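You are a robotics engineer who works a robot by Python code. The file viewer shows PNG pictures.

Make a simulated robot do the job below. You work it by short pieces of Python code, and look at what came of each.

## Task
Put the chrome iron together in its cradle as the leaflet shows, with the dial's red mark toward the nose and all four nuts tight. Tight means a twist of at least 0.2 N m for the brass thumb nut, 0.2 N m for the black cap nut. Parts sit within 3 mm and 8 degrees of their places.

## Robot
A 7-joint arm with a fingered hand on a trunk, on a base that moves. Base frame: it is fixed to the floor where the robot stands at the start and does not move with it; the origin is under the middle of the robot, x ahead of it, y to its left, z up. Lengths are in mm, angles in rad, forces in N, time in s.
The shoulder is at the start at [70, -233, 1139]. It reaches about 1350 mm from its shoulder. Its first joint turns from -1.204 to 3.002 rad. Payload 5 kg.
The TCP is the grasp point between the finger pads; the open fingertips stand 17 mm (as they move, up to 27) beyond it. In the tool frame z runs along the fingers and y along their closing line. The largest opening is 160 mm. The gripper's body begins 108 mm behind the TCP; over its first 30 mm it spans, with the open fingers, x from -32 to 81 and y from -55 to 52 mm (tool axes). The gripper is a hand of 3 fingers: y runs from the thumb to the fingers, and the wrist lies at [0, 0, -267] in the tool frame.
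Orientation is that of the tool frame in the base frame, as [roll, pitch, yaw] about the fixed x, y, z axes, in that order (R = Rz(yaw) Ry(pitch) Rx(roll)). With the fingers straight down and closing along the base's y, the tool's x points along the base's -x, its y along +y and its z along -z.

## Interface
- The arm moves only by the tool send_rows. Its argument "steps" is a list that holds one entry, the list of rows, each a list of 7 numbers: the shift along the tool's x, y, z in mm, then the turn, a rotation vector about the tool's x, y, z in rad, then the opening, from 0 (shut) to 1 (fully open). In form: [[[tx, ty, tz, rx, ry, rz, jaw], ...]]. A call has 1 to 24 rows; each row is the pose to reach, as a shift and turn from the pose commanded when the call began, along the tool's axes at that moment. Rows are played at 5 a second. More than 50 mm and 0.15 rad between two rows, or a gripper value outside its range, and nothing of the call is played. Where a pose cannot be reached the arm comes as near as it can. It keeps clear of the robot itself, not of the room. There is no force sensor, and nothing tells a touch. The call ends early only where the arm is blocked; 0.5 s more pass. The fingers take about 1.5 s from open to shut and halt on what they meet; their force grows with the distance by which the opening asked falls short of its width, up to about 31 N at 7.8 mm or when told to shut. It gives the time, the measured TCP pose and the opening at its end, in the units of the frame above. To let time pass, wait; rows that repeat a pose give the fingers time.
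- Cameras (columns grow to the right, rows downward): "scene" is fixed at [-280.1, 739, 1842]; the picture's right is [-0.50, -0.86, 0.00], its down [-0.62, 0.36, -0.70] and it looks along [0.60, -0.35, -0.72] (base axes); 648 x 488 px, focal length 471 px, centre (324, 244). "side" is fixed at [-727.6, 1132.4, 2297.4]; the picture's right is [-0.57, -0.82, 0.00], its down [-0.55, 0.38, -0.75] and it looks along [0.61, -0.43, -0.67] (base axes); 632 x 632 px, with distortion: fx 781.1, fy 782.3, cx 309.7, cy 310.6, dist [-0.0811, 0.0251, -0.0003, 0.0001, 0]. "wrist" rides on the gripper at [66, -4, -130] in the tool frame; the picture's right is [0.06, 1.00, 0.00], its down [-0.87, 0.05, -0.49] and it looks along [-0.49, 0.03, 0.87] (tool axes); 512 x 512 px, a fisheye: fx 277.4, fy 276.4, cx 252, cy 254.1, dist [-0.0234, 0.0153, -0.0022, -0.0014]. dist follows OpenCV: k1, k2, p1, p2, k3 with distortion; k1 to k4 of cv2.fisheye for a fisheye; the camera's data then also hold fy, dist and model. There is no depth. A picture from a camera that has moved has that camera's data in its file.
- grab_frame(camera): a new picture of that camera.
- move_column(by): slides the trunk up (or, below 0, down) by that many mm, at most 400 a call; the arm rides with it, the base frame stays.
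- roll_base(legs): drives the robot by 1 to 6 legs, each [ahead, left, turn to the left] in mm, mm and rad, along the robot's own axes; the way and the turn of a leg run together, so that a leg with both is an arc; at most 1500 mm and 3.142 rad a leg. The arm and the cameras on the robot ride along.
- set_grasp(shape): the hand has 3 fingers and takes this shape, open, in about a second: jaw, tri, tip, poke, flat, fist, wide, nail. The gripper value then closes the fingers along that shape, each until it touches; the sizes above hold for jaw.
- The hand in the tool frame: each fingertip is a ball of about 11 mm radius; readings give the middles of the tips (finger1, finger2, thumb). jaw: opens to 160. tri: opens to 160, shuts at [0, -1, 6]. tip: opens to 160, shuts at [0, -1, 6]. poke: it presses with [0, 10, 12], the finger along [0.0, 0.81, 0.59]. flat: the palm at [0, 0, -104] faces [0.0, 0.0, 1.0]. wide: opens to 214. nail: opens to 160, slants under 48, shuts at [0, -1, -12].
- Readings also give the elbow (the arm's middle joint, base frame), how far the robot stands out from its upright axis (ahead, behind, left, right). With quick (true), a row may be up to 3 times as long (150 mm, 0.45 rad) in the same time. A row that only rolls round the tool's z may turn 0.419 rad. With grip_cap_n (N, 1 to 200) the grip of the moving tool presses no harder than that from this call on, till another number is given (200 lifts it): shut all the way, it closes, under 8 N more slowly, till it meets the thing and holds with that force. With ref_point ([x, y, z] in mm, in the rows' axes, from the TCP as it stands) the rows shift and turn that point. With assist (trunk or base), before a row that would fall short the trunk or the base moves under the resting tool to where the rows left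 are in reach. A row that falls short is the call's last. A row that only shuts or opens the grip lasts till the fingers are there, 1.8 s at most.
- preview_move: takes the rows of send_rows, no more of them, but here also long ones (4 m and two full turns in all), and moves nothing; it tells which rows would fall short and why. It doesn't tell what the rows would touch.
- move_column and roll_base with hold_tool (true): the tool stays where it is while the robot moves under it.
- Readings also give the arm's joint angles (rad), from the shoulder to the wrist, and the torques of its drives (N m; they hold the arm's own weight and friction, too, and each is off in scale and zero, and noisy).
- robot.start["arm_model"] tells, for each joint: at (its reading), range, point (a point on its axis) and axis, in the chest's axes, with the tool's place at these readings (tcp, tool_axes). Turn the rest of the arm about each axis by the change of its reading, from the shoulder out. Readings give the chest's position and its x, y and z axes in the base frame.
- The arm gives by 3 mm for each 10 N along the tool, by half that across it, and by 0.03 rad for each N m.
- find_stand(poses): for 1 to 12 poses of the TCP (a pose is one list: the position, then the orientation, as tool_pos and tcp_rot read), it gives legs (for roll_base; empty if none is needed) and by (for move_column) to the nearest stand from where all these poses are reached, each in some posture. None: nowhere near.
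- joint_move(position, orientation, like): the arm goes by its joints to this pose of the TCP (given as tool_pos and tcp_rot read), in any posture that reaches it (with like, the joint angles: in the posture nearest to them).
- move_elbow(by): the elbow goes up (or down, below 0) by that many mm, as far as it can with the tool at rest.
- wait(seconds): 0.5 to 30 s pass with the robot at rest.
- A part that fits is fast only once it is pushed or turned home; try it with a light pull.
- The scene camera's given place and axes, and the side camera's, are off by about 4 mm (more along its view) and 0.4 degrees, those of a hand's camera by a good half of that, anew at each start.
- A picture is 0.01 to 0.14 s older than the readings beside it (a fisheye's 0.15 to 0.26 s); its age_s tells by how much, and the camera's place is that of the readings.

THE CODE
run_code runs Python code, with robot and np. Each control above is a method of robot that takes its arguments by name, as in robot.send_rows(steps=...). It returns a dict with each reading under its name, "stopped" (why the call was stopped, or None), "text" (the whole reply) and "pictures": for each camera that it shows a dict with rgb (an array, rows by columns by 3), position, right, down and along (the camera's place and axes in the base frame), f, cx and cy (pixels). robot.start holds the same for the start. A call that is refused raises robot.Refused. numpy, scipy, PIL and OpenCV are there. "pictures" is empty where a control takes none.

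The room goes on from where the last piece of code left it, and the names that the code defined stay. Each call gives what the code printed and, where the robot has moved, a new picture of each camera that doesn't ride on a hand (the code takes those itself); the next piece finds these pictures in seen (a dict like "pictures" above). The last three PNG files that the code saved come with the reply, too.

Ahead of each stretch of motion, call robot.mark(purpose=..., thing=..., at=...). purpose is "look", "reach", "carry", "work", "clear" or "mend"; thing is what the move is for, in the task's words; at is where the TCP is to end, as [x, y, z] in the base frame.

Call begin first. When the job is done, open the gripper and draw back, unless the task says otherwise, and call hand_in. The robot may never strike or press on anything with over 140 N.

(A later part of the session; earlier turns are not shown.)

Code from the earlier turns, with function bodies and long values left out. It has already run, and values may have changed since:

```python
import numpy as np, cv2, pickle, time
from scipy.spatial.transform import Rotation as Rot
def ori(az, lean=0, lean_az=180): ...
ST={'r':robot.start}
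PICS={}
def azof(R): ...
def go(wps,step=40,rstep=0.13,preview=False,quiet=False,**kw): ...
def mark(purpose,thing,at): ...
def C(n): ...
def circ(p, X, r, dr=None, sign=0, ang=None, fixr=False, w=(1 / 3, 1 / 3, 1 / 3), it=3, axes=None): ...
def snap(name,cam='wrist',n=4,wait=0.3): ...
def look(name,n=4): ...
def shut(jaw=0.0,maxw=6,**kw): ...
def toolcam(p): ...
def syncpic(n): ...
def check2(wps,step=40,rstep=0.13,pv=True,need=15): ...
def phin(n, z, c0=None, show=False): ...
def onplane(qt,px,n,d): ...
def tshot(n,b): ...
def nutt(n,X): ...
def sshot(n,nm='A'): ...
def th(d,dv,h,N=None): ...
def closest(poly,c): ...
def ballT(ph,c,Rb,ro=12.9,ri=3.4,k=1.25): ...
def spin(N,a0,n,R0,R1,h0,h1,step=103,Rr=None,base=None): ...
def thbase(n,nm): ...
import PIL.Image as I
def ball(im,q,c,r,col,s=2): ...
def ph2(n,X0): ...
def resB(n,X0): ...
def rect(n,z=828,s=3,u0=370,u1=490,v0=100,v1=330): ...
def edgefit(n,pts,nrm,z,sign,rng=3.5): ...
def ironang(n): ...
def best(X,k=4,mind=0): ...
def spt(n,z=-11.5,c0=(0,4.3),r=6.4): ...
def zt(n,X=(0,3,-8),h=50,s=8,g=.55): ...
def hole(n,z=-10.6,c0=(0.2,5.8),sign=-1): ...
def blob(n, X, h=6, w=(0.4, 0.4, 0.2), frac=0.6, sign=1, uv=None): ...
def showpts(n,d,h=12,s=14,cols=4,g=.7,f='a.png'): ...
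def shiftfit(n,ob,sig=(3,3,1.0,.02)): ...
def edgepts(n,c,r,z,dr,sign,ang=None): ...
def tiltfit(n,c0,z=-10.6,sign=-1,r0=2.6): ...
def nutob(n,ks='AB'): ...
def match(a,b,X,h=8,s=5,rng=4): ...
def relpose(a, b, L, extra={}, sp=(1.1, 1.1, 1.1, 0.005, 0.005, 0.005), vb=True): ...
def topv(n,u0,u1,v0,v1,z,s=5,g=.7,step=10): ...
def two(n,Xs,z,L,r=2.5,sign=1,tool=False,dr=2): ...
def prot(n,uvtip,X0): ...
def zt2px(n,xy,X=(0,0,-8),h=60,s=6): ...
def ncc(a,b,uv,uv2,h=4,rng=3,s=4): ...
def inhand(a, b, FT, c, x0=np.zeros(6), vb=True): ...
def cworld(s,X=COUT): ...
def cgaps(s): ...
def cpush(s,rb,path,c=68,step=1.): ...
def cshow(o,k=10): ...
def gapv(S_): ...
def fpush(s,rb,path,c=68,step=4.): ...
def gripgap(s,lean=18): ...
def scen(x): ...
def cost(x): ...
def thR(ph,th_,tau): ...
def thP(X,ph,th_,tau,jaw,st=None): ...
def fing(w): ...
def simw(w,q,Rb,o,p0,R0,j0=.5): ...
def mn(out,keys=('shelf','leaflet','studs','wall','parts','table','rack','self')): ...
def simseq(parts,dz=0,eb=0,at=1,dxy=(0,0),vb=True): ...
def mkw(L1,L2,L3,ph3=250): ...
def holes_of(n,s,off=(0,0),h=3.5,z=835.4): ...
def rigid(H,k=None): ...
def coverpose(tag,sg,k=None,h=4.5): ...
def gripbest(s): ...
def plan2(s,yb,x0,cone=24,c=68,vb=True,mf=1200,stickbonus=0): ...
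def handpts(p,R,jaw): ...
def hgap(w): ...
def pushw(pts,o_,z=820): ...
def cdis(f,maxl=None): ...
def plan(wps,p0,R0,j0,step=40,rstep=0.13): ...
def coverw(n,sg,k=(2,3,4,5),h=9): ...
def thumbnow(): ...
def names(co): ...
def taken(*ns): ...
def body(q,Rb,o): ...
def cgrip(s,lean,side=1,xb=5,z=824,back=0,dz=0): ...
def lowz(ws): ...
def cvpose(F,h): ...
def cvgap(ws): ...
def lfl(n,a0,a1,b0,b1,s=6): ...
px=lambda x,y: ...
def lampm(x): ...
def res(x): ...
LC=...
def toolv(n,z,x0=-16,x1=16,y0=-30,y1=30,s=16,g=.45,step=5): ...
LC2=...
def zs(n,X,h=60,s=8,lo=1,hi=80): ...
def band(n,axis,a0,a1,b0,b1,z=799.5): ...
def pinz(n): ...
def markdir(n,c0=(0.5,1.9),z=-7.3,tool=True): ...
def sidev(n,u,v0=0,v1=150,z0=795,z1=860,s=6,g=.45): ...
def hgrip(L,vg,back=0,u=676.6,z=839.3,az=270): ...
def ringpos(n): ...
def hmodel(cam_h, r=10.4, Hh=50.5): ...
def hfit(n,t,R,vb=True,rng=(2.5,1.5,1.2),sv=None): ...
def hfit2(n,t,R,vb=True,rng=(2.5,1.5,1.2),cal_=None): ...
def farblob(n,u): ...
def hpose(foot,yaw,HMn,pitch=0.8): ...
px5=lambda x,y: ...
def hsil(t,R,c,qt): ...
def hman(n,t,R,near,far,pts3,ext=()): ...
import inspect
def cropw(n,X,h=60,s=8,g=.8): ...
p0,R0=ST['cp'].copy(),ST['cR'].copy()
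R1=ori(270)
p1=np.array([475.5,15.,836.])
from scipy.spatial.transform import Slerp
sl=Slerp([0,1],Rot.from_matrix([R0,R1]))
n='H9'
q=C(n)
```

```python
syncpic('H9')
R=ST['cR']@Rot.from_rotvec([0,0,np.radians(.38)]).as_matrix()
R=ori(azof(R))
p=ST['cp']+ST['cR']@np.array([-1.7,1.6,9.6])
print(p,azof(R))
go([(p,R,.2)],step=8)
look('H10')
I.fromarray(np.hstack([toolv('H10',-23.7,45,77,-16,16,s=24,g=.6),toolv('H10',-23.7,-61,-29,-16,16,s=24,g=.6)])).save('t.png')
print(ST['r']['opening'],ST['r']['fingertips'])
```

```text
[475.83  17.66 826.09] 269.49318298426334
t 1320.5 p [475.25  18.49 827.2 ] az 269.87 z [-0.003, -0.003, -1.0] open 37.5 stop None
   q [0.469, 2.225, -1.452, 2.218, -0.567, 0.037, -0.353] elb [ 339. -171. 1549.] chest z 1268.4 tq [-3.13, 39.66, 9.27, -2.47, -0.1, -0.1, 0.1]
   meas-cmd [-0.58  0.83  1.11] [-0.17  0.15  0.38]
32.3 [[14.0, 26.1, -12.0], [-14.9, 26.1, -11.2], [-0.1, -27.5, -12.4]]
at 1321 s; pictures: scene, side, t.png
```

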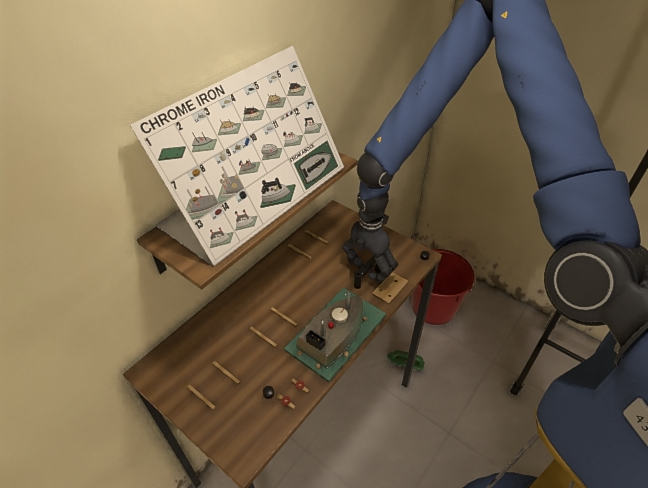

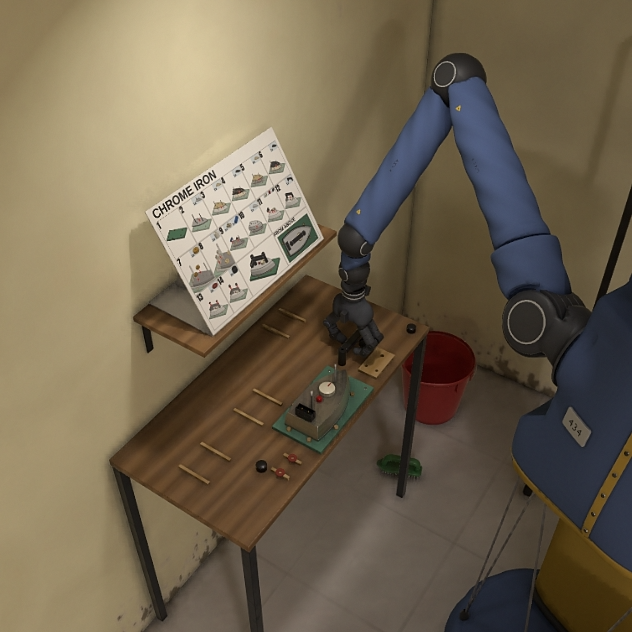

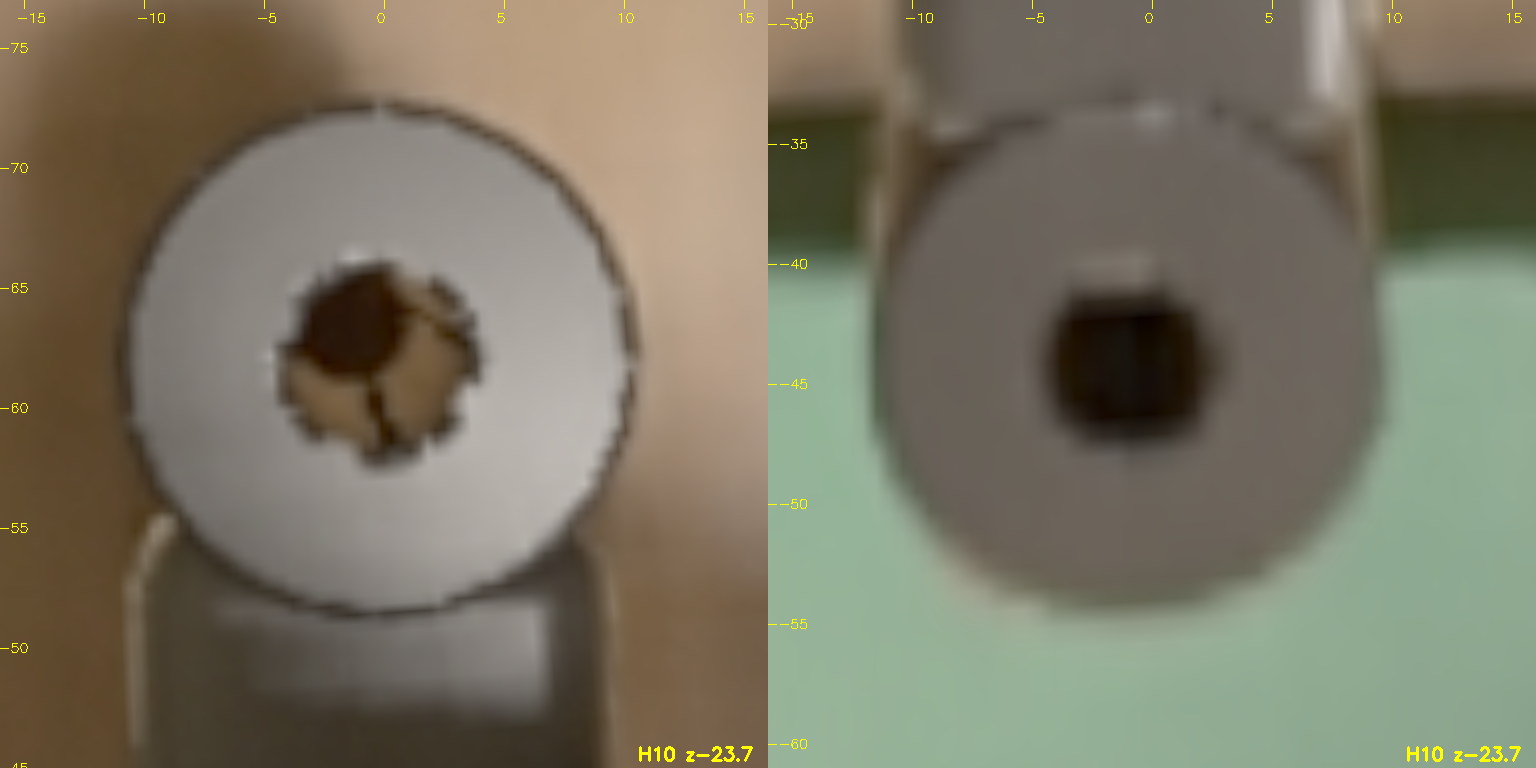

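```python
shut(0.0,grip_cap_n=10)
snap('H11',wait=0)
I.fromarray(np.hstack([toolv('H11',-23.7,45,77,-16,16,s=24,g=.6),toolv('H11',-23.7,-61,-29,-16,16,s=24,g=.6)])).save('t.png')
I.fromarray(PICS['H11']['rgb'].astype(np.uint8)).resize((1024,1024),I.BICUBIC).save('w.png')
```

```text
shut [17.7, 17.1, 17.1] [[14.9, 17.9, -11.3], [-15.3, 17.9, -11.3], [0.1, -20.9, -14.0]] tq [-3.46, 39.24, 8.98, -3.27, -0.02, -0.05, 0.12]
at 1323 s; pictures: scene, side, t.png, w.png
```

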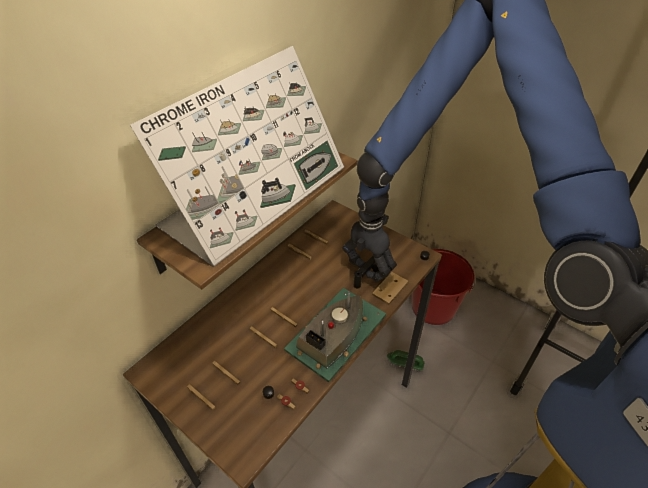

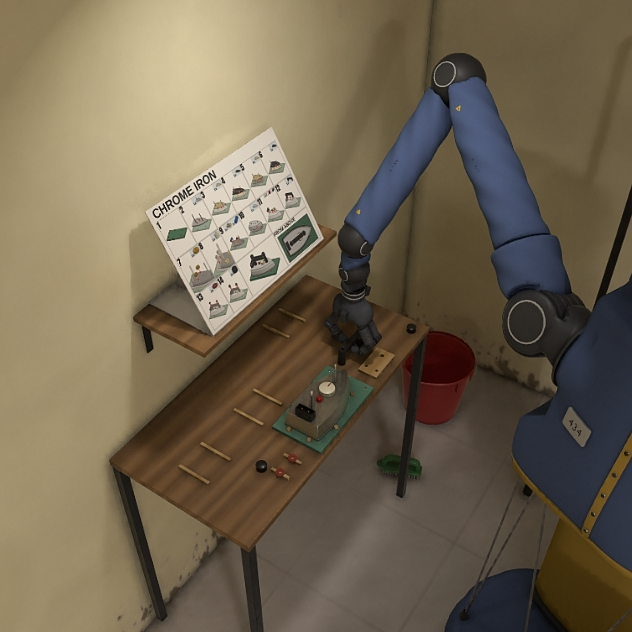

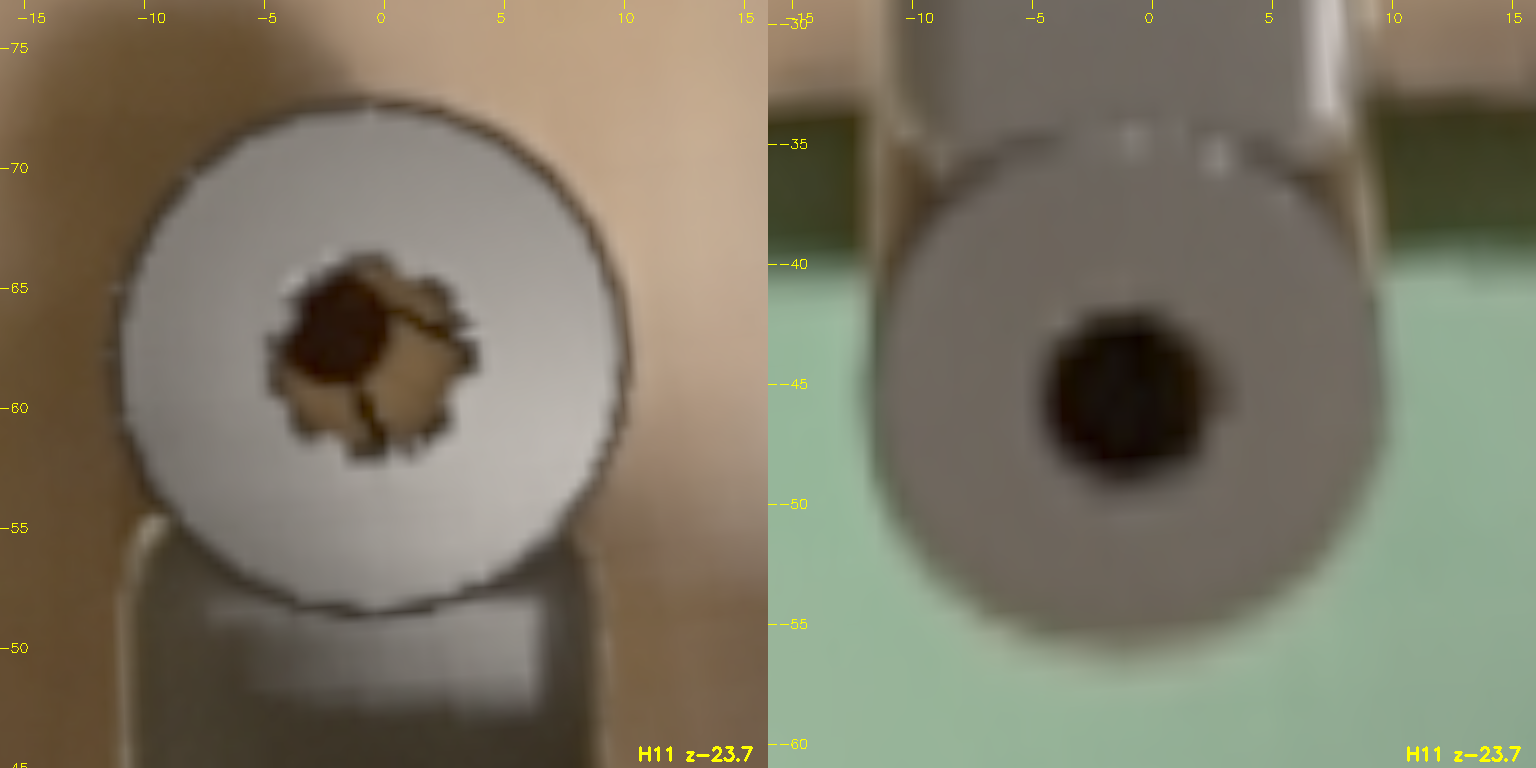

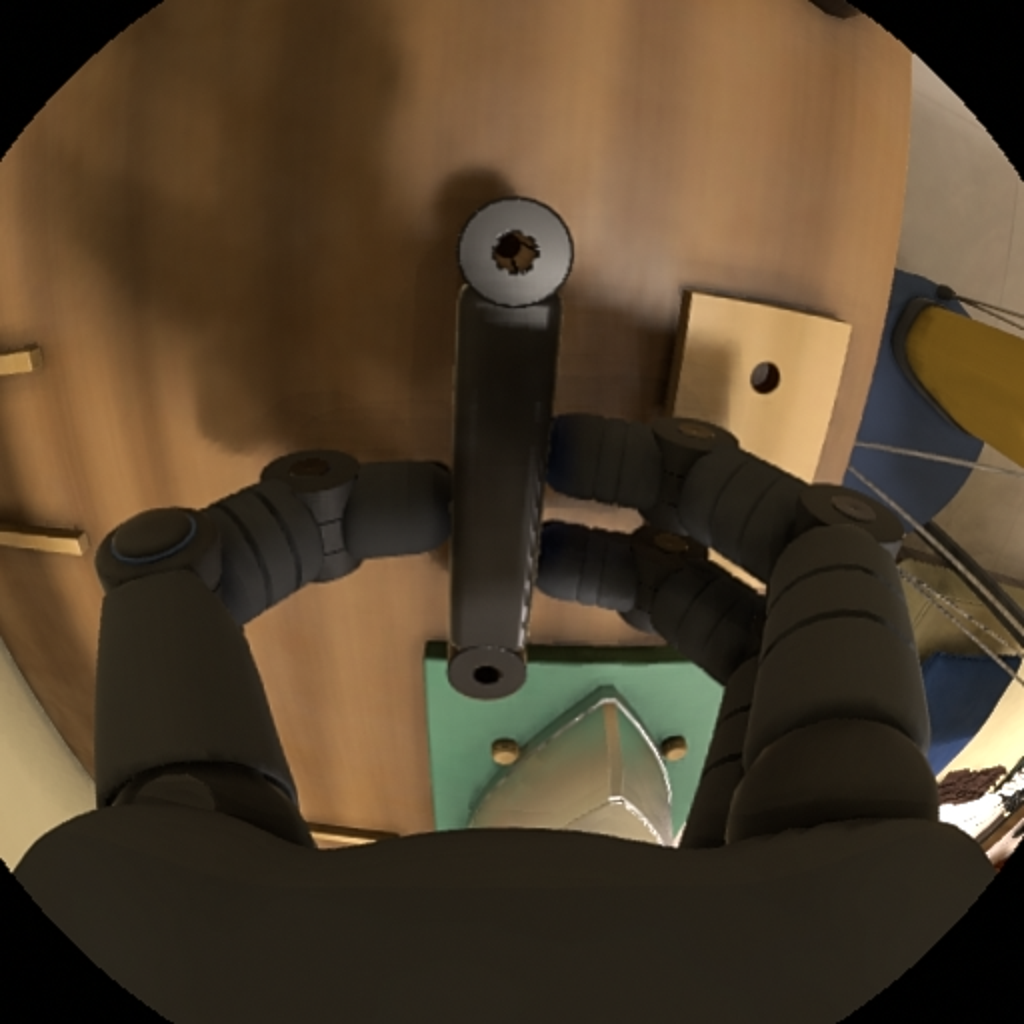

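```python
R=ori(270.2)
p0=ST['cp'].copy()
wps=[(p0+[0,0,16],ST['cR'],0.,8),(p0+[0,0,40],ST['cR'],0.,15),(np.array([472,45,912.]),R,0.,25),(np.array([462,120,962.]),R,0.,25),(np.array([455,192,975.]),R,0.,20)]
ok=check2(wps)
if ok:
    mark('carry','handle',[428,235.5,882])
    go(wps)
    look('H12')
    print(ST['r']['opening'],ST['r']['fingertips'])
    I.fromarray(np.hstack([toolv('H12',-25,45,77,-16,16,s=24,g=.6),toolv('H12',-25,-61,-29,-16,16,s=24,g=.6)])).save('t.png')
    I.fromarray(PICS['H12']['rgb'].astype(np.uint8)).resize((1024,1024),I.BICUBIC).save('w.png')
```

```text
sim q [ 0.33  2.3  -0.85  2.34 -0.82  0.23  0.01] elb [ 334. -120. 1606.] err 0.0 {'shelf': 36, 'leaflet': 38} margin 0.17 j4
15 rows: every row is in reach
t 1327.0 p [455.32 191.93 975.5 ] az 270.39 z [-0.008, 0.005, -1.0] open 17.1 stop None
   q [0.347, 2.297, -0.852, 2.342, -0.831, 0.239, 0.007] elb [ 328. -122. 1607.] chest z 1266.6 tq [5.35, 36.93, 11.04, -5.83, 0.09, -0.03, 0.09]
   meas-cmd [ 0.32 -0.07  0.5 ] [0.28 0.44 0.19]
17.1 [[14.9, 17.9, -11.3], [-15.3, 17.9, -11.3], [0.1, -20.9, -14.0]]
at 1328 s; pictures: scene, side, t.png, w.png
```

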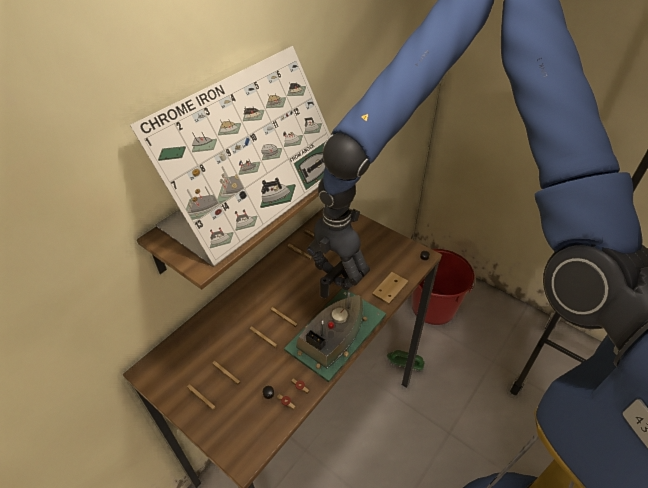

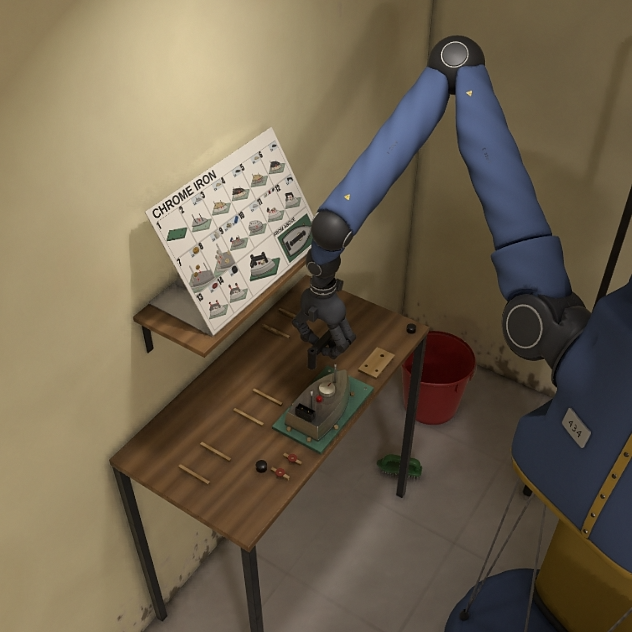

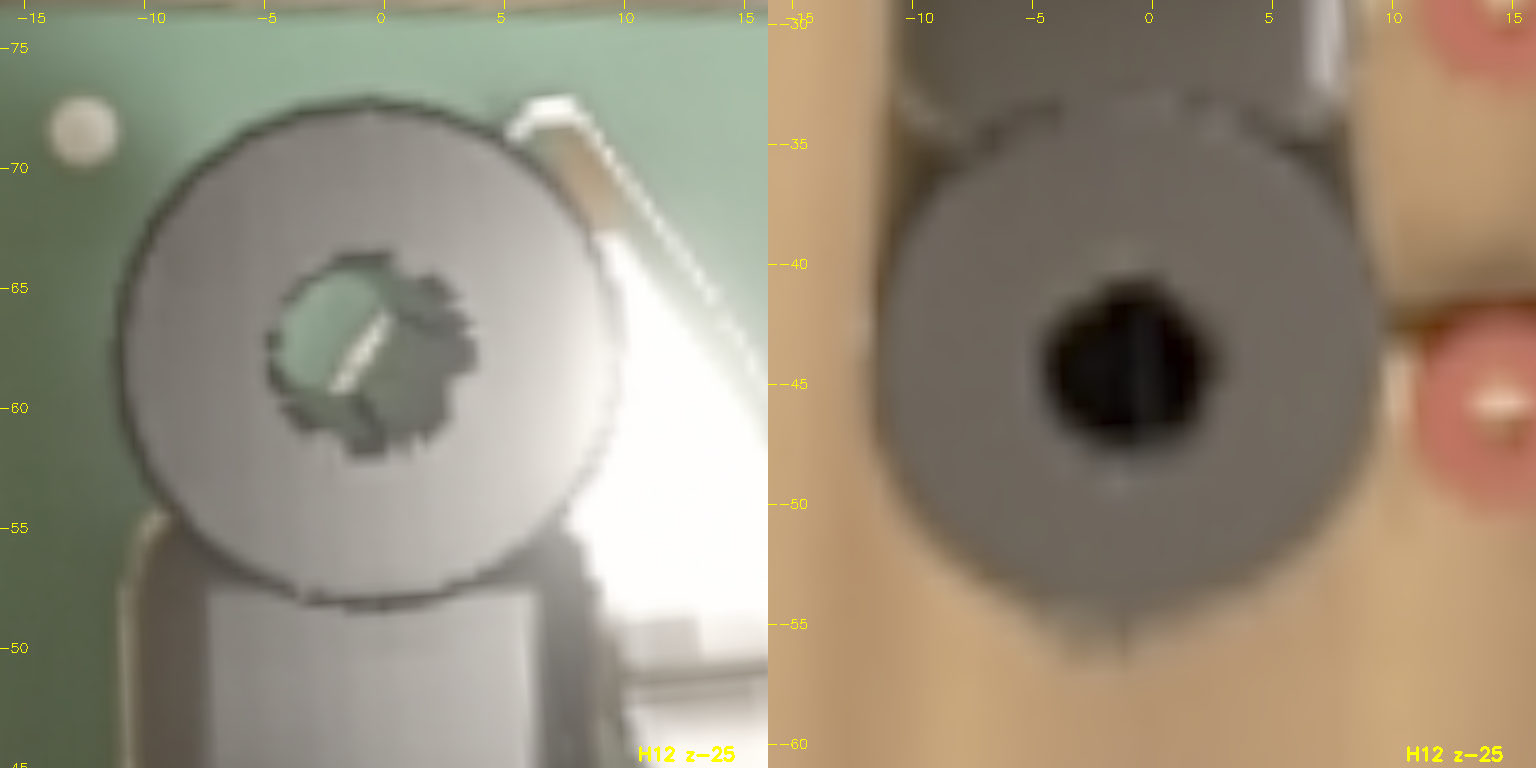

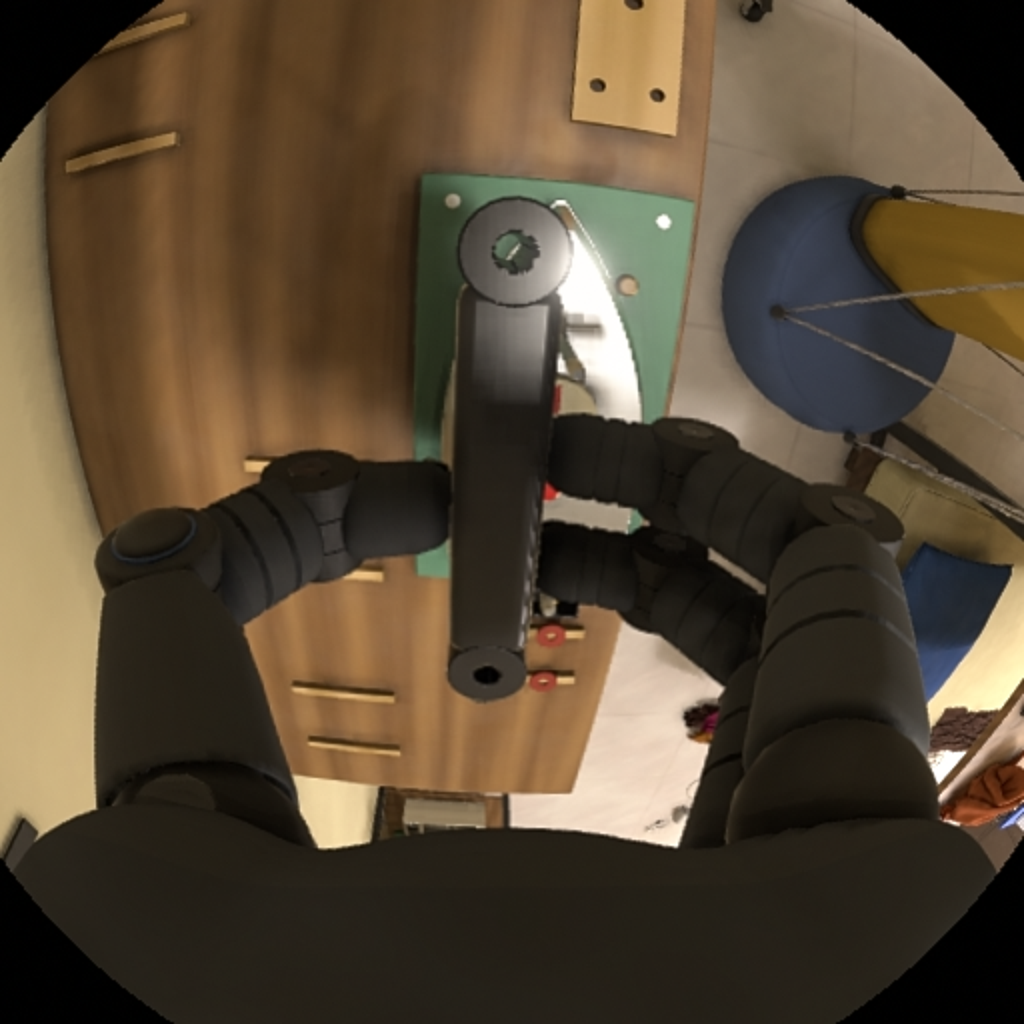

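```python
I.fromarray(np.hstack([topv('H12',412,444,158,190,920,s=24,g=.7,step=2),topv('H12',412,444,264,296,920,s=24,g=.6,step=2)])).save('t.png')
qt=toolcam(PICS['H12'])
for X in [(62.2,-.6,-25),(-44.2,-1,-25)]:
    for sign in (1,-1):
        c,r,e=circ(qt,np.array(X,float),10.3,1.2,sign,np.linspace(0,360,48,endpoint=False),3); print(X,sign,np.round(c,2),round(r,2),round(e,2))
print(LC,LC2)
```

```text
(62.2, -0.6, -25) 1 [ 62.78  -0.37 -25.  ] 10.3 0.29
(62.2, -0.6, -25) -1 [ 62.02  -0.36 -25.  ] 10.3 0.25
(-44.2, -1, -25) 1 [-44.99  -1.51 -25.  ] 10.3 0.1
(-44.2, -1, -25) -1 [-43.59  -0.53 -25.  ] 10.3 0.16
[(388.9, 151.6, 815, 7), (465.3, 152, 814.4, 7), (372.2, 114, 810, 6), (482, 113.7, 810, 6), (428.5, 209.5, 856, 7), (357, 99, 810, 6), (499, 99, 810, 6), (524, 273, 805, 7), (614, 273, 805, 8), (397, 495, 814, 22), (451, 458, 812, 16), (393.4, 430.5, 807, 12), (490, 267, 815, 6), (365, 267, 815, 6), (524, 485, 805, 10), (614, 485, 805, 10)] [(428.5, 209.5, 856, 7), (428, 247, 864, 10), (524, 273, 805, 7), (614, 273, 805, 8), (524, 353, 805, 7), (397, 495, 814, 22), (451, 458, 812, 16), (393.4, 430.5, 807, 12), (490, 267, 815, 6), (365, 267, 815, 6), (524, 485, 805, 10), (614, 485, 805, 10), (428.5, 173.5, 855, 6)]
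at 1328 s; pictures: t.png
```

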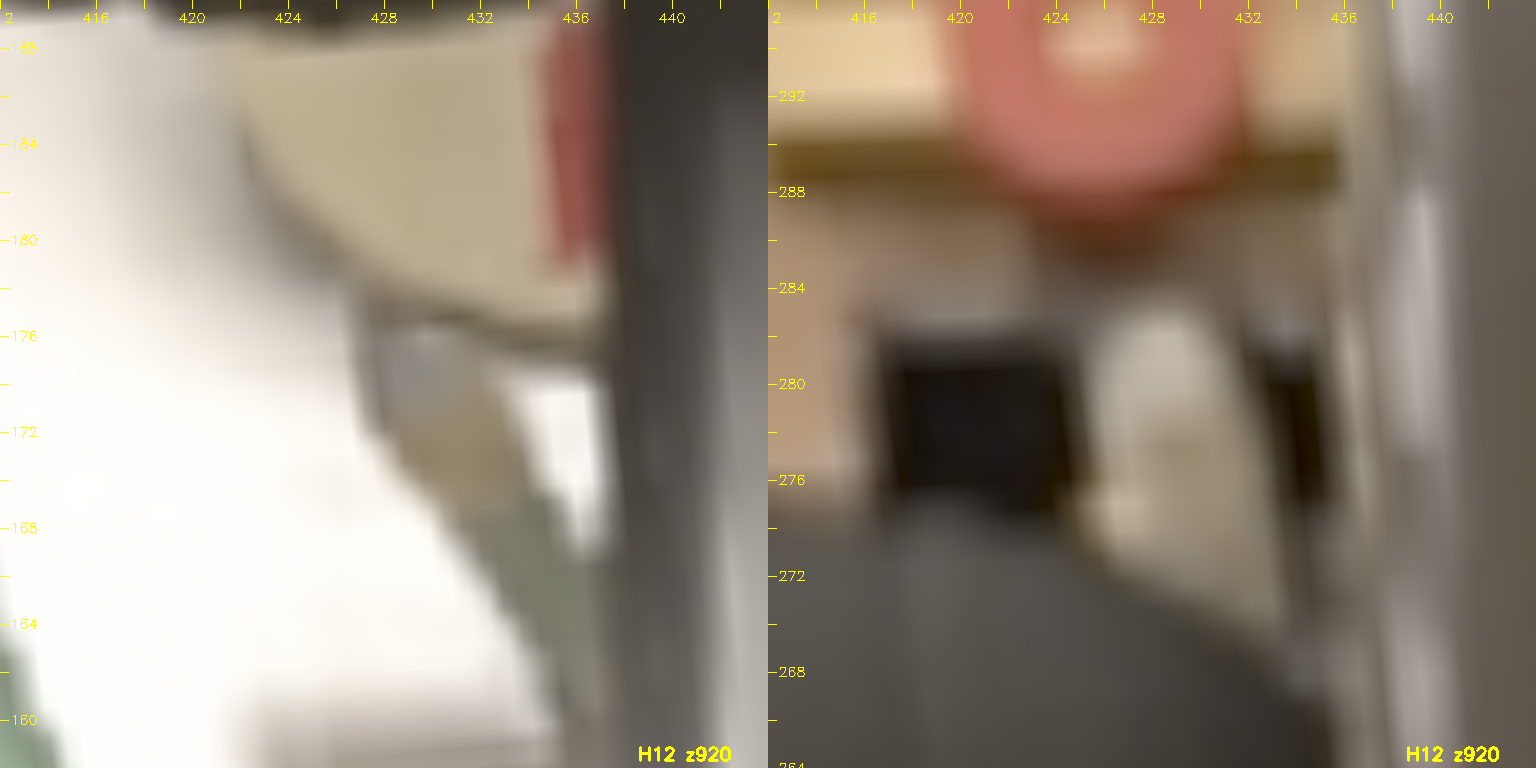

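```python
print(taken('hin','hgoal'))
qt=toolcam(PICS['H11']); print(qt['position'])
for n,ztop in (('H10',-23.7),('H11',-24.6)):
    qt=toolcam(PICS[n])
    c,r,e=circ(qt,np.array([62.,-.6,ztop+50.5]),3.2,1.0,1,np.linspace(0,360,48,endpoint=False),False); print(n,'bot',np.round(c,2),round(r,2),round(e,2))
    for sign,r0 in ((-1,10.2),(1,10.8)):
        c,r,e=circ(qt,np.array([62.2,-.5,ztop]),r0,.7,sign,np.linspace(-120,120,40),False); print(n,'top',sign,np.round(c,2),round(r,2),round(e,2))
    c,r,e=circ(qt,np.array([-44.2,-1,ztop-(1 if n=='H11' else 0)]),3.4,1.3,1,np.linspace(0,360,48,endpoint=False),False); print(n,'far',np.round(c,2),round(r,2),round(e,2))
    c,r,e=circ(qt,np.array([-44.2,-1,ztop-(1 if n=='H11' else 0)]),10.6,1.3,1,np.linspace(90,270,48,endpoint=False),False); print(n,'far rim',np.round(c,2),round(r,2),round(e,2))
I.fromarray(np.hstack([toolv('H11',25.9,52,72,-10,10,s=36,g=.5,step=2),toolv('H12',25.9,52,72,-10,10,s=36,g=.8,step=2)])).save('t.png')
```

```text
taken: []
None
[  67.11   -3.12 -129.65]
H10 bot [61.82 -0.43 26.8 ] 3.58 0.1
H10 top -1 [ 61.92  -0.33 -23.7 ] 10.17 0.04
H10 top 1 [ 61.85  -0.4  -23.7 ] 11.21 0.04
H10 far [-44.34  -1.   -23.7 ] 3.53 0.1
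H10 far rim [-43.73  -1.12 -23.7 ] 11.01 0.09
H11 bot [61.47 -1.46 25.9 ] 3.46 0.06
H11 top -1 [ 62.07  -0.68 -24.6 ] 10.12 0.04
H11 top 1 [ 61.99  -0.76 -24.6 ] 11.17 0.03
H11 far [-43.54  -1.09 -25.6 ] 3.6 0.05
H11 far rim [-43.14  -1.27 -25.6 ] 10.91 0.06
at 1328 s; pictures: t.png
```

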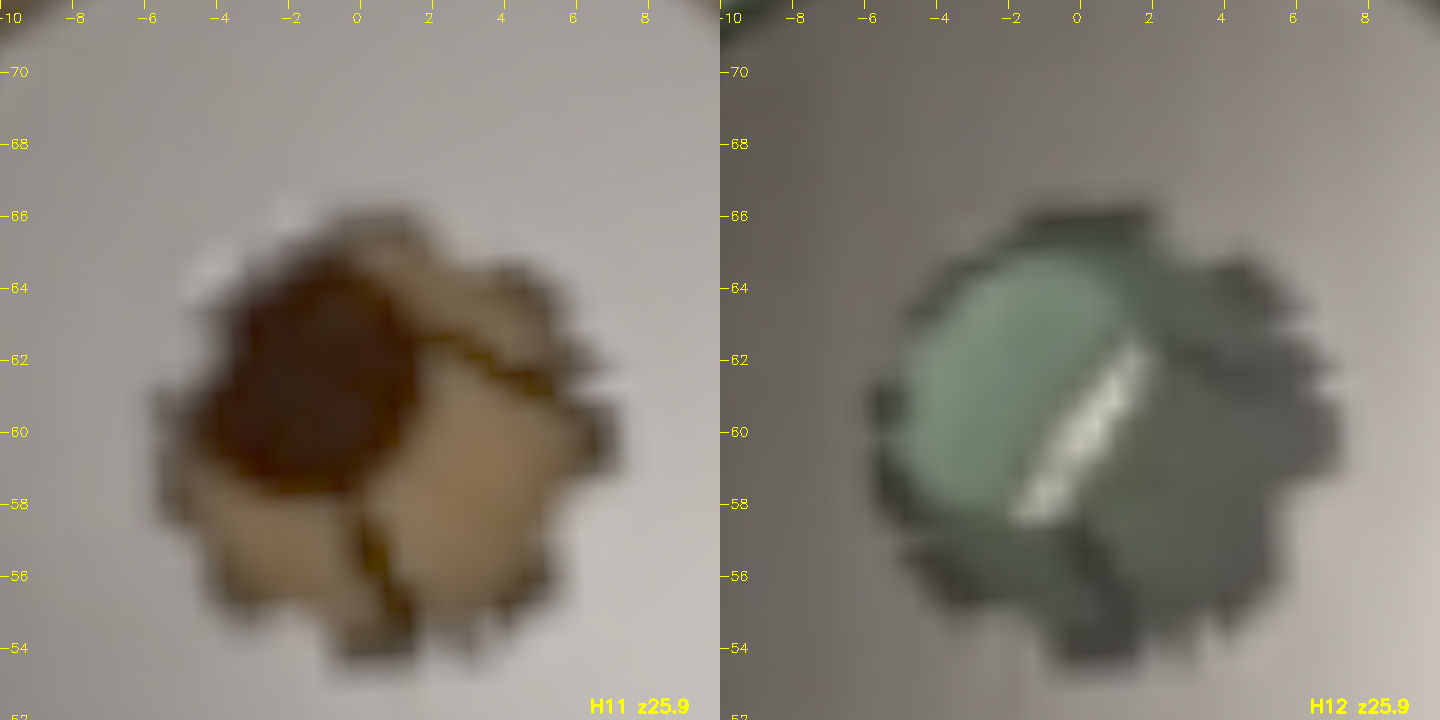

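```python
def hgoal(foot,az,pitch,fn=np.array([61.4,-1.5,25.9]),a=np.array([1,.004,.012]),d=np.array([-.012,-.015,1.])):
    a=a/np.linalg.norm(a); d=d-a*(a@d); d/=np.linalg.norm(d); Ht=np.column_stack([a,np.cross(d,a),d])
    aw=np.array([np.cos(np.radians(az))*np.cos(np.radians(pitch)),np.sin(np.radians(az))*np.cos(np.radians(pitch)),-np.sin(np.radians(pitch))]); dw=np.array([0,0,-1.]); dw=dw-aw*(aw@dw); dw/=np.linalg.norm(dw)
    R=np.column_stack([aw,np.cross(dw,aw),dw])@Ht.T
    return np.array(foot,float)-R@fn,R
syncpic('H12')
SF=np.array([429.5,174.5,920.]); SR=np.array([428.3,281.3,920.])
p,R=hgoal(SF+[0,0,5],270.62,1.2); print(p,azof(R),R[:,2])
wps=[(p+[4,-6,12],R,0.,25),(p,R,0.,8)]
if check2(wps):
    go(wps); look('H13')
    print(ST['r']['opening'])
    I.fromarray(np.hstack([toolv('H13',25.9,52,72,-10,10,s=36,g=.7,step=2),toolv('H13',-25.6,-54,-34,-10,10,s=36,g=.7,step=2)])).save('t.png')
    I.fromarray(PICS['H13']['rgb'].astype(np.uint8)).resize((1024,1024),I.BICUBIC).save('w.png')
```

```text
[427.47 235.64 951.47] 270.85944343663624 [-0.02  0.01 -1.  ]
sim q [ 0.27  2.21 -0.74  2.38 -0.86  0.18  0.11] elb [ 373. -102. 1574.] err 0.0 {'shelf': 74, 'leaflet': 76} margin 0.14 j4
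4 rows: every row is in reach
t 1328.7 p [426.81 234.85 950.2 ] az 270.68 z [-0.016, 0.006, -1.0] open 16.2 stop None
   q [0.278, 2.211, -0.738, 2.381, -0.866, 0.178, 0.115] elb [ 367.  -98. 1579.] chest z 1266.6 tq [7.68, 37.91, 11.42, -3.96, 0.05, 0.0, 0.09]
   meas-cmd [-0.66 -0.79 -1.27] [-0.17  0.04 -0.18]
16.2
at 1329 s; pictures: scene, side, t.png, w.png
```

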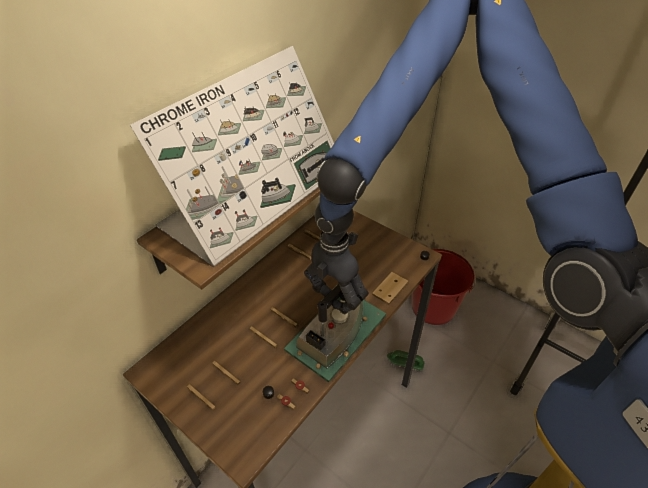

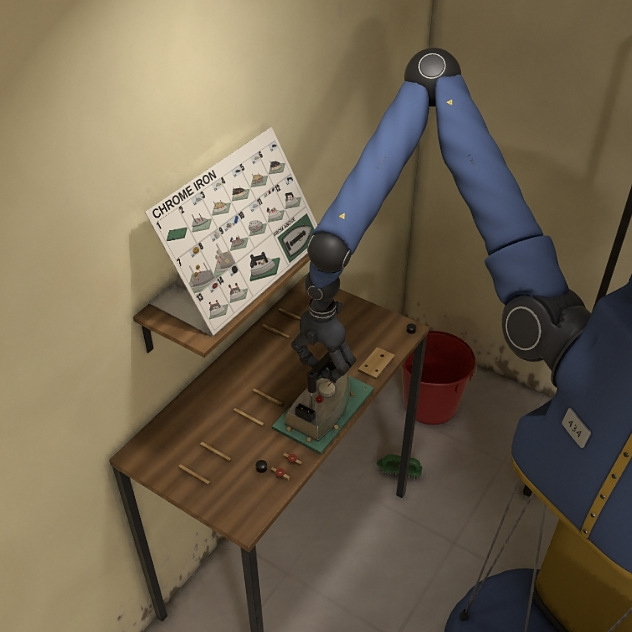

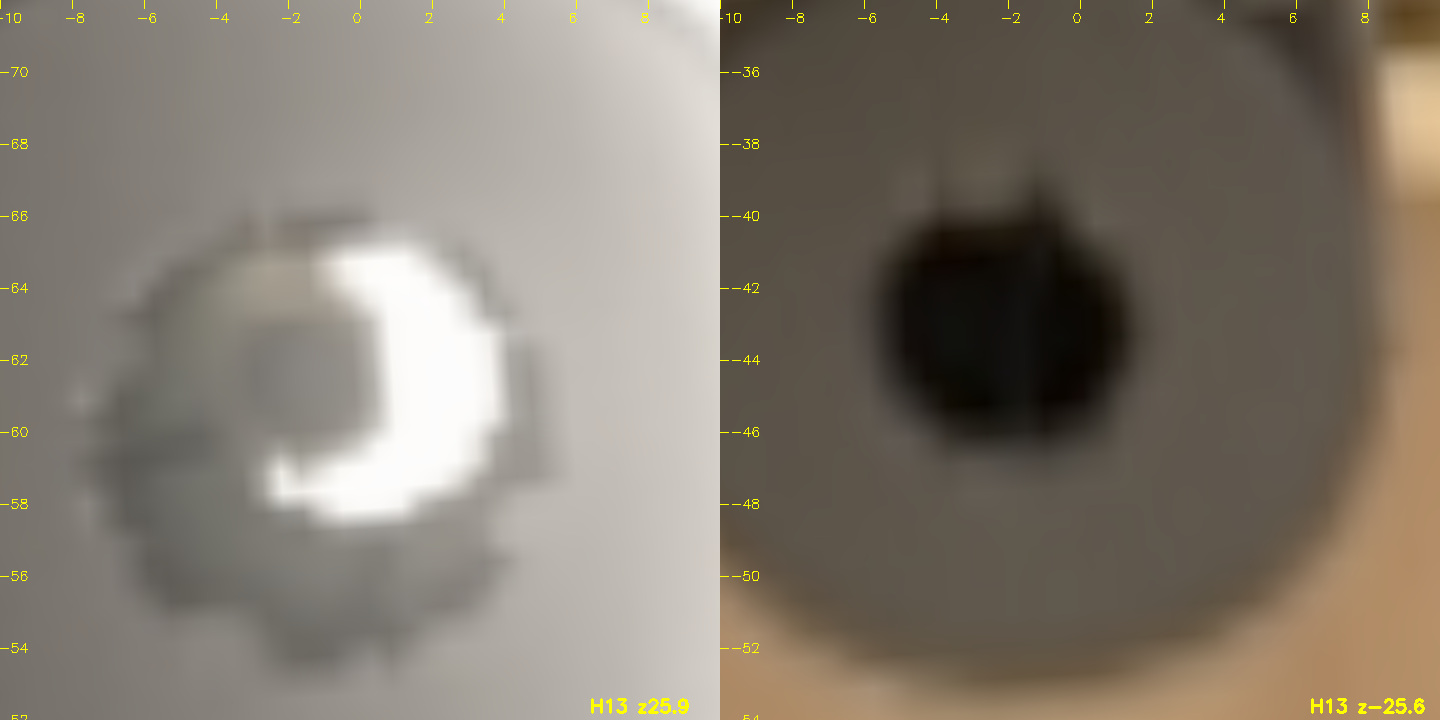

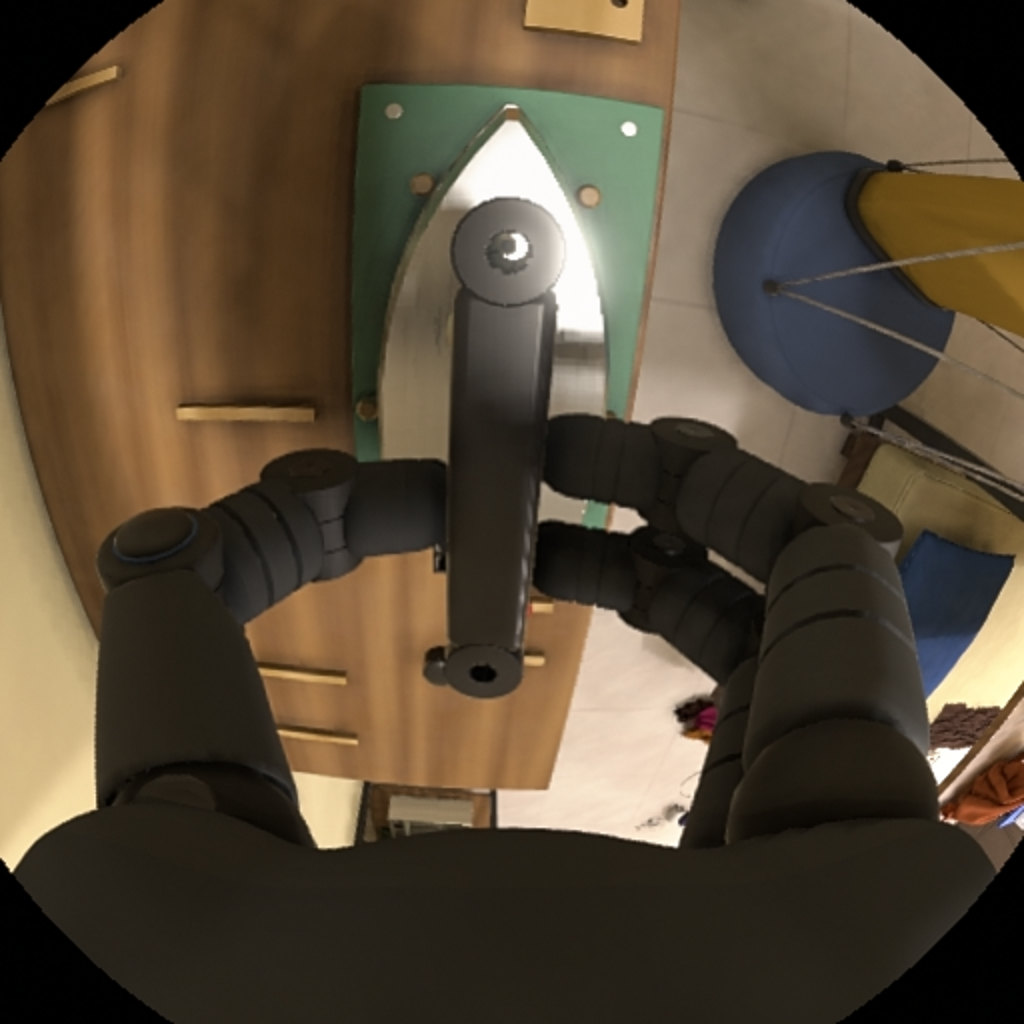

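```python
print(ST['r']['opening'],ST['r']['fingertips'])
def hin(n,zt_=-24.6,zf=-25.6,y0=-1.5,vb=True):
    qt=toolcam(PICS[n]); out=[]
    c=np.array([62.,y0,zt_])
    for sign,r0,dr in ((-1,10.2,1.2),(-1,10.15,.6)):
        c,r,e=circ(qt,np.array(c),r0,dr,sign,np.linspace(-120,120,40),False)
    if vb: print(n,'top',np.round(c,2),round(r,2),round(e,2))
    c2,r2,e2=circ(qt,np.array([-43.5,y0-.4,zf]),3.55,1.5,1,np.linspace(0,360,48,endpoint=False),False)
    if vb: print(n,'far',np.round(c2,2),round(r2,2),round(e2,2))
    return np.array(c),np.array(c2)
for n,y0 in (('H11',-.7),('H12',-.7),('H13',-2)): hin(n,y0=y0)
I.fromarray(np.hstack([toolv('H12',-24.6,46,78,-16,16,s=24,g=.7,step=2),toolv('H13',-24.6,46,78,-16,16,s=24,g=.7,step=2)])).save('t.png')
I.fromarray(np.hstack([zt('H12',(0,0,-12),60,6),zt('H13',(0,0,-12),60,6)])).save('z.png')
f=relpose('H12','H13',LC)
print(f(SF),f(SR))
```

```text
16.2 [[14.8, 16.2, -12.0], [-14.9, 16.8, -11.6], [-0.5, -22.0, -13.0]]
H11 top [ 62.07  -0.68 -24.6 ] 10.12 0.04
H11 far [-43.54  -1.09 -25.6 ] 3.6 0.05
H12 top [ 62.15  -0.64 -24.6 ] 9.98 0.03
H12 far [-43.69  -1.03 -25.6 ] 3.59 0.07
H13 top [ 62.01  -1.83 -24.6 ] 9.83 0.03
H13 far [-43.1   -2.11 -25.6 ] 3.51 0.11
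dp [0.45 0.69 1.01] [ 0.17 -0.18  0.07] res [[0.0, 0.1], [0.2, 0.0], [-0.0, -0.2], [-0.1, -0.1], [-0.1, 0.3], [-0.2, -0.1], [0.1, 0.1]] [0.93, 0.98, 0.91, 0.94, 0.89, 0.96, 0.98]
[61.07 -1.93 30.94] [-45.73  -2.14  31.9 ]
at 1329 s; pictures: t.png, z.png
```

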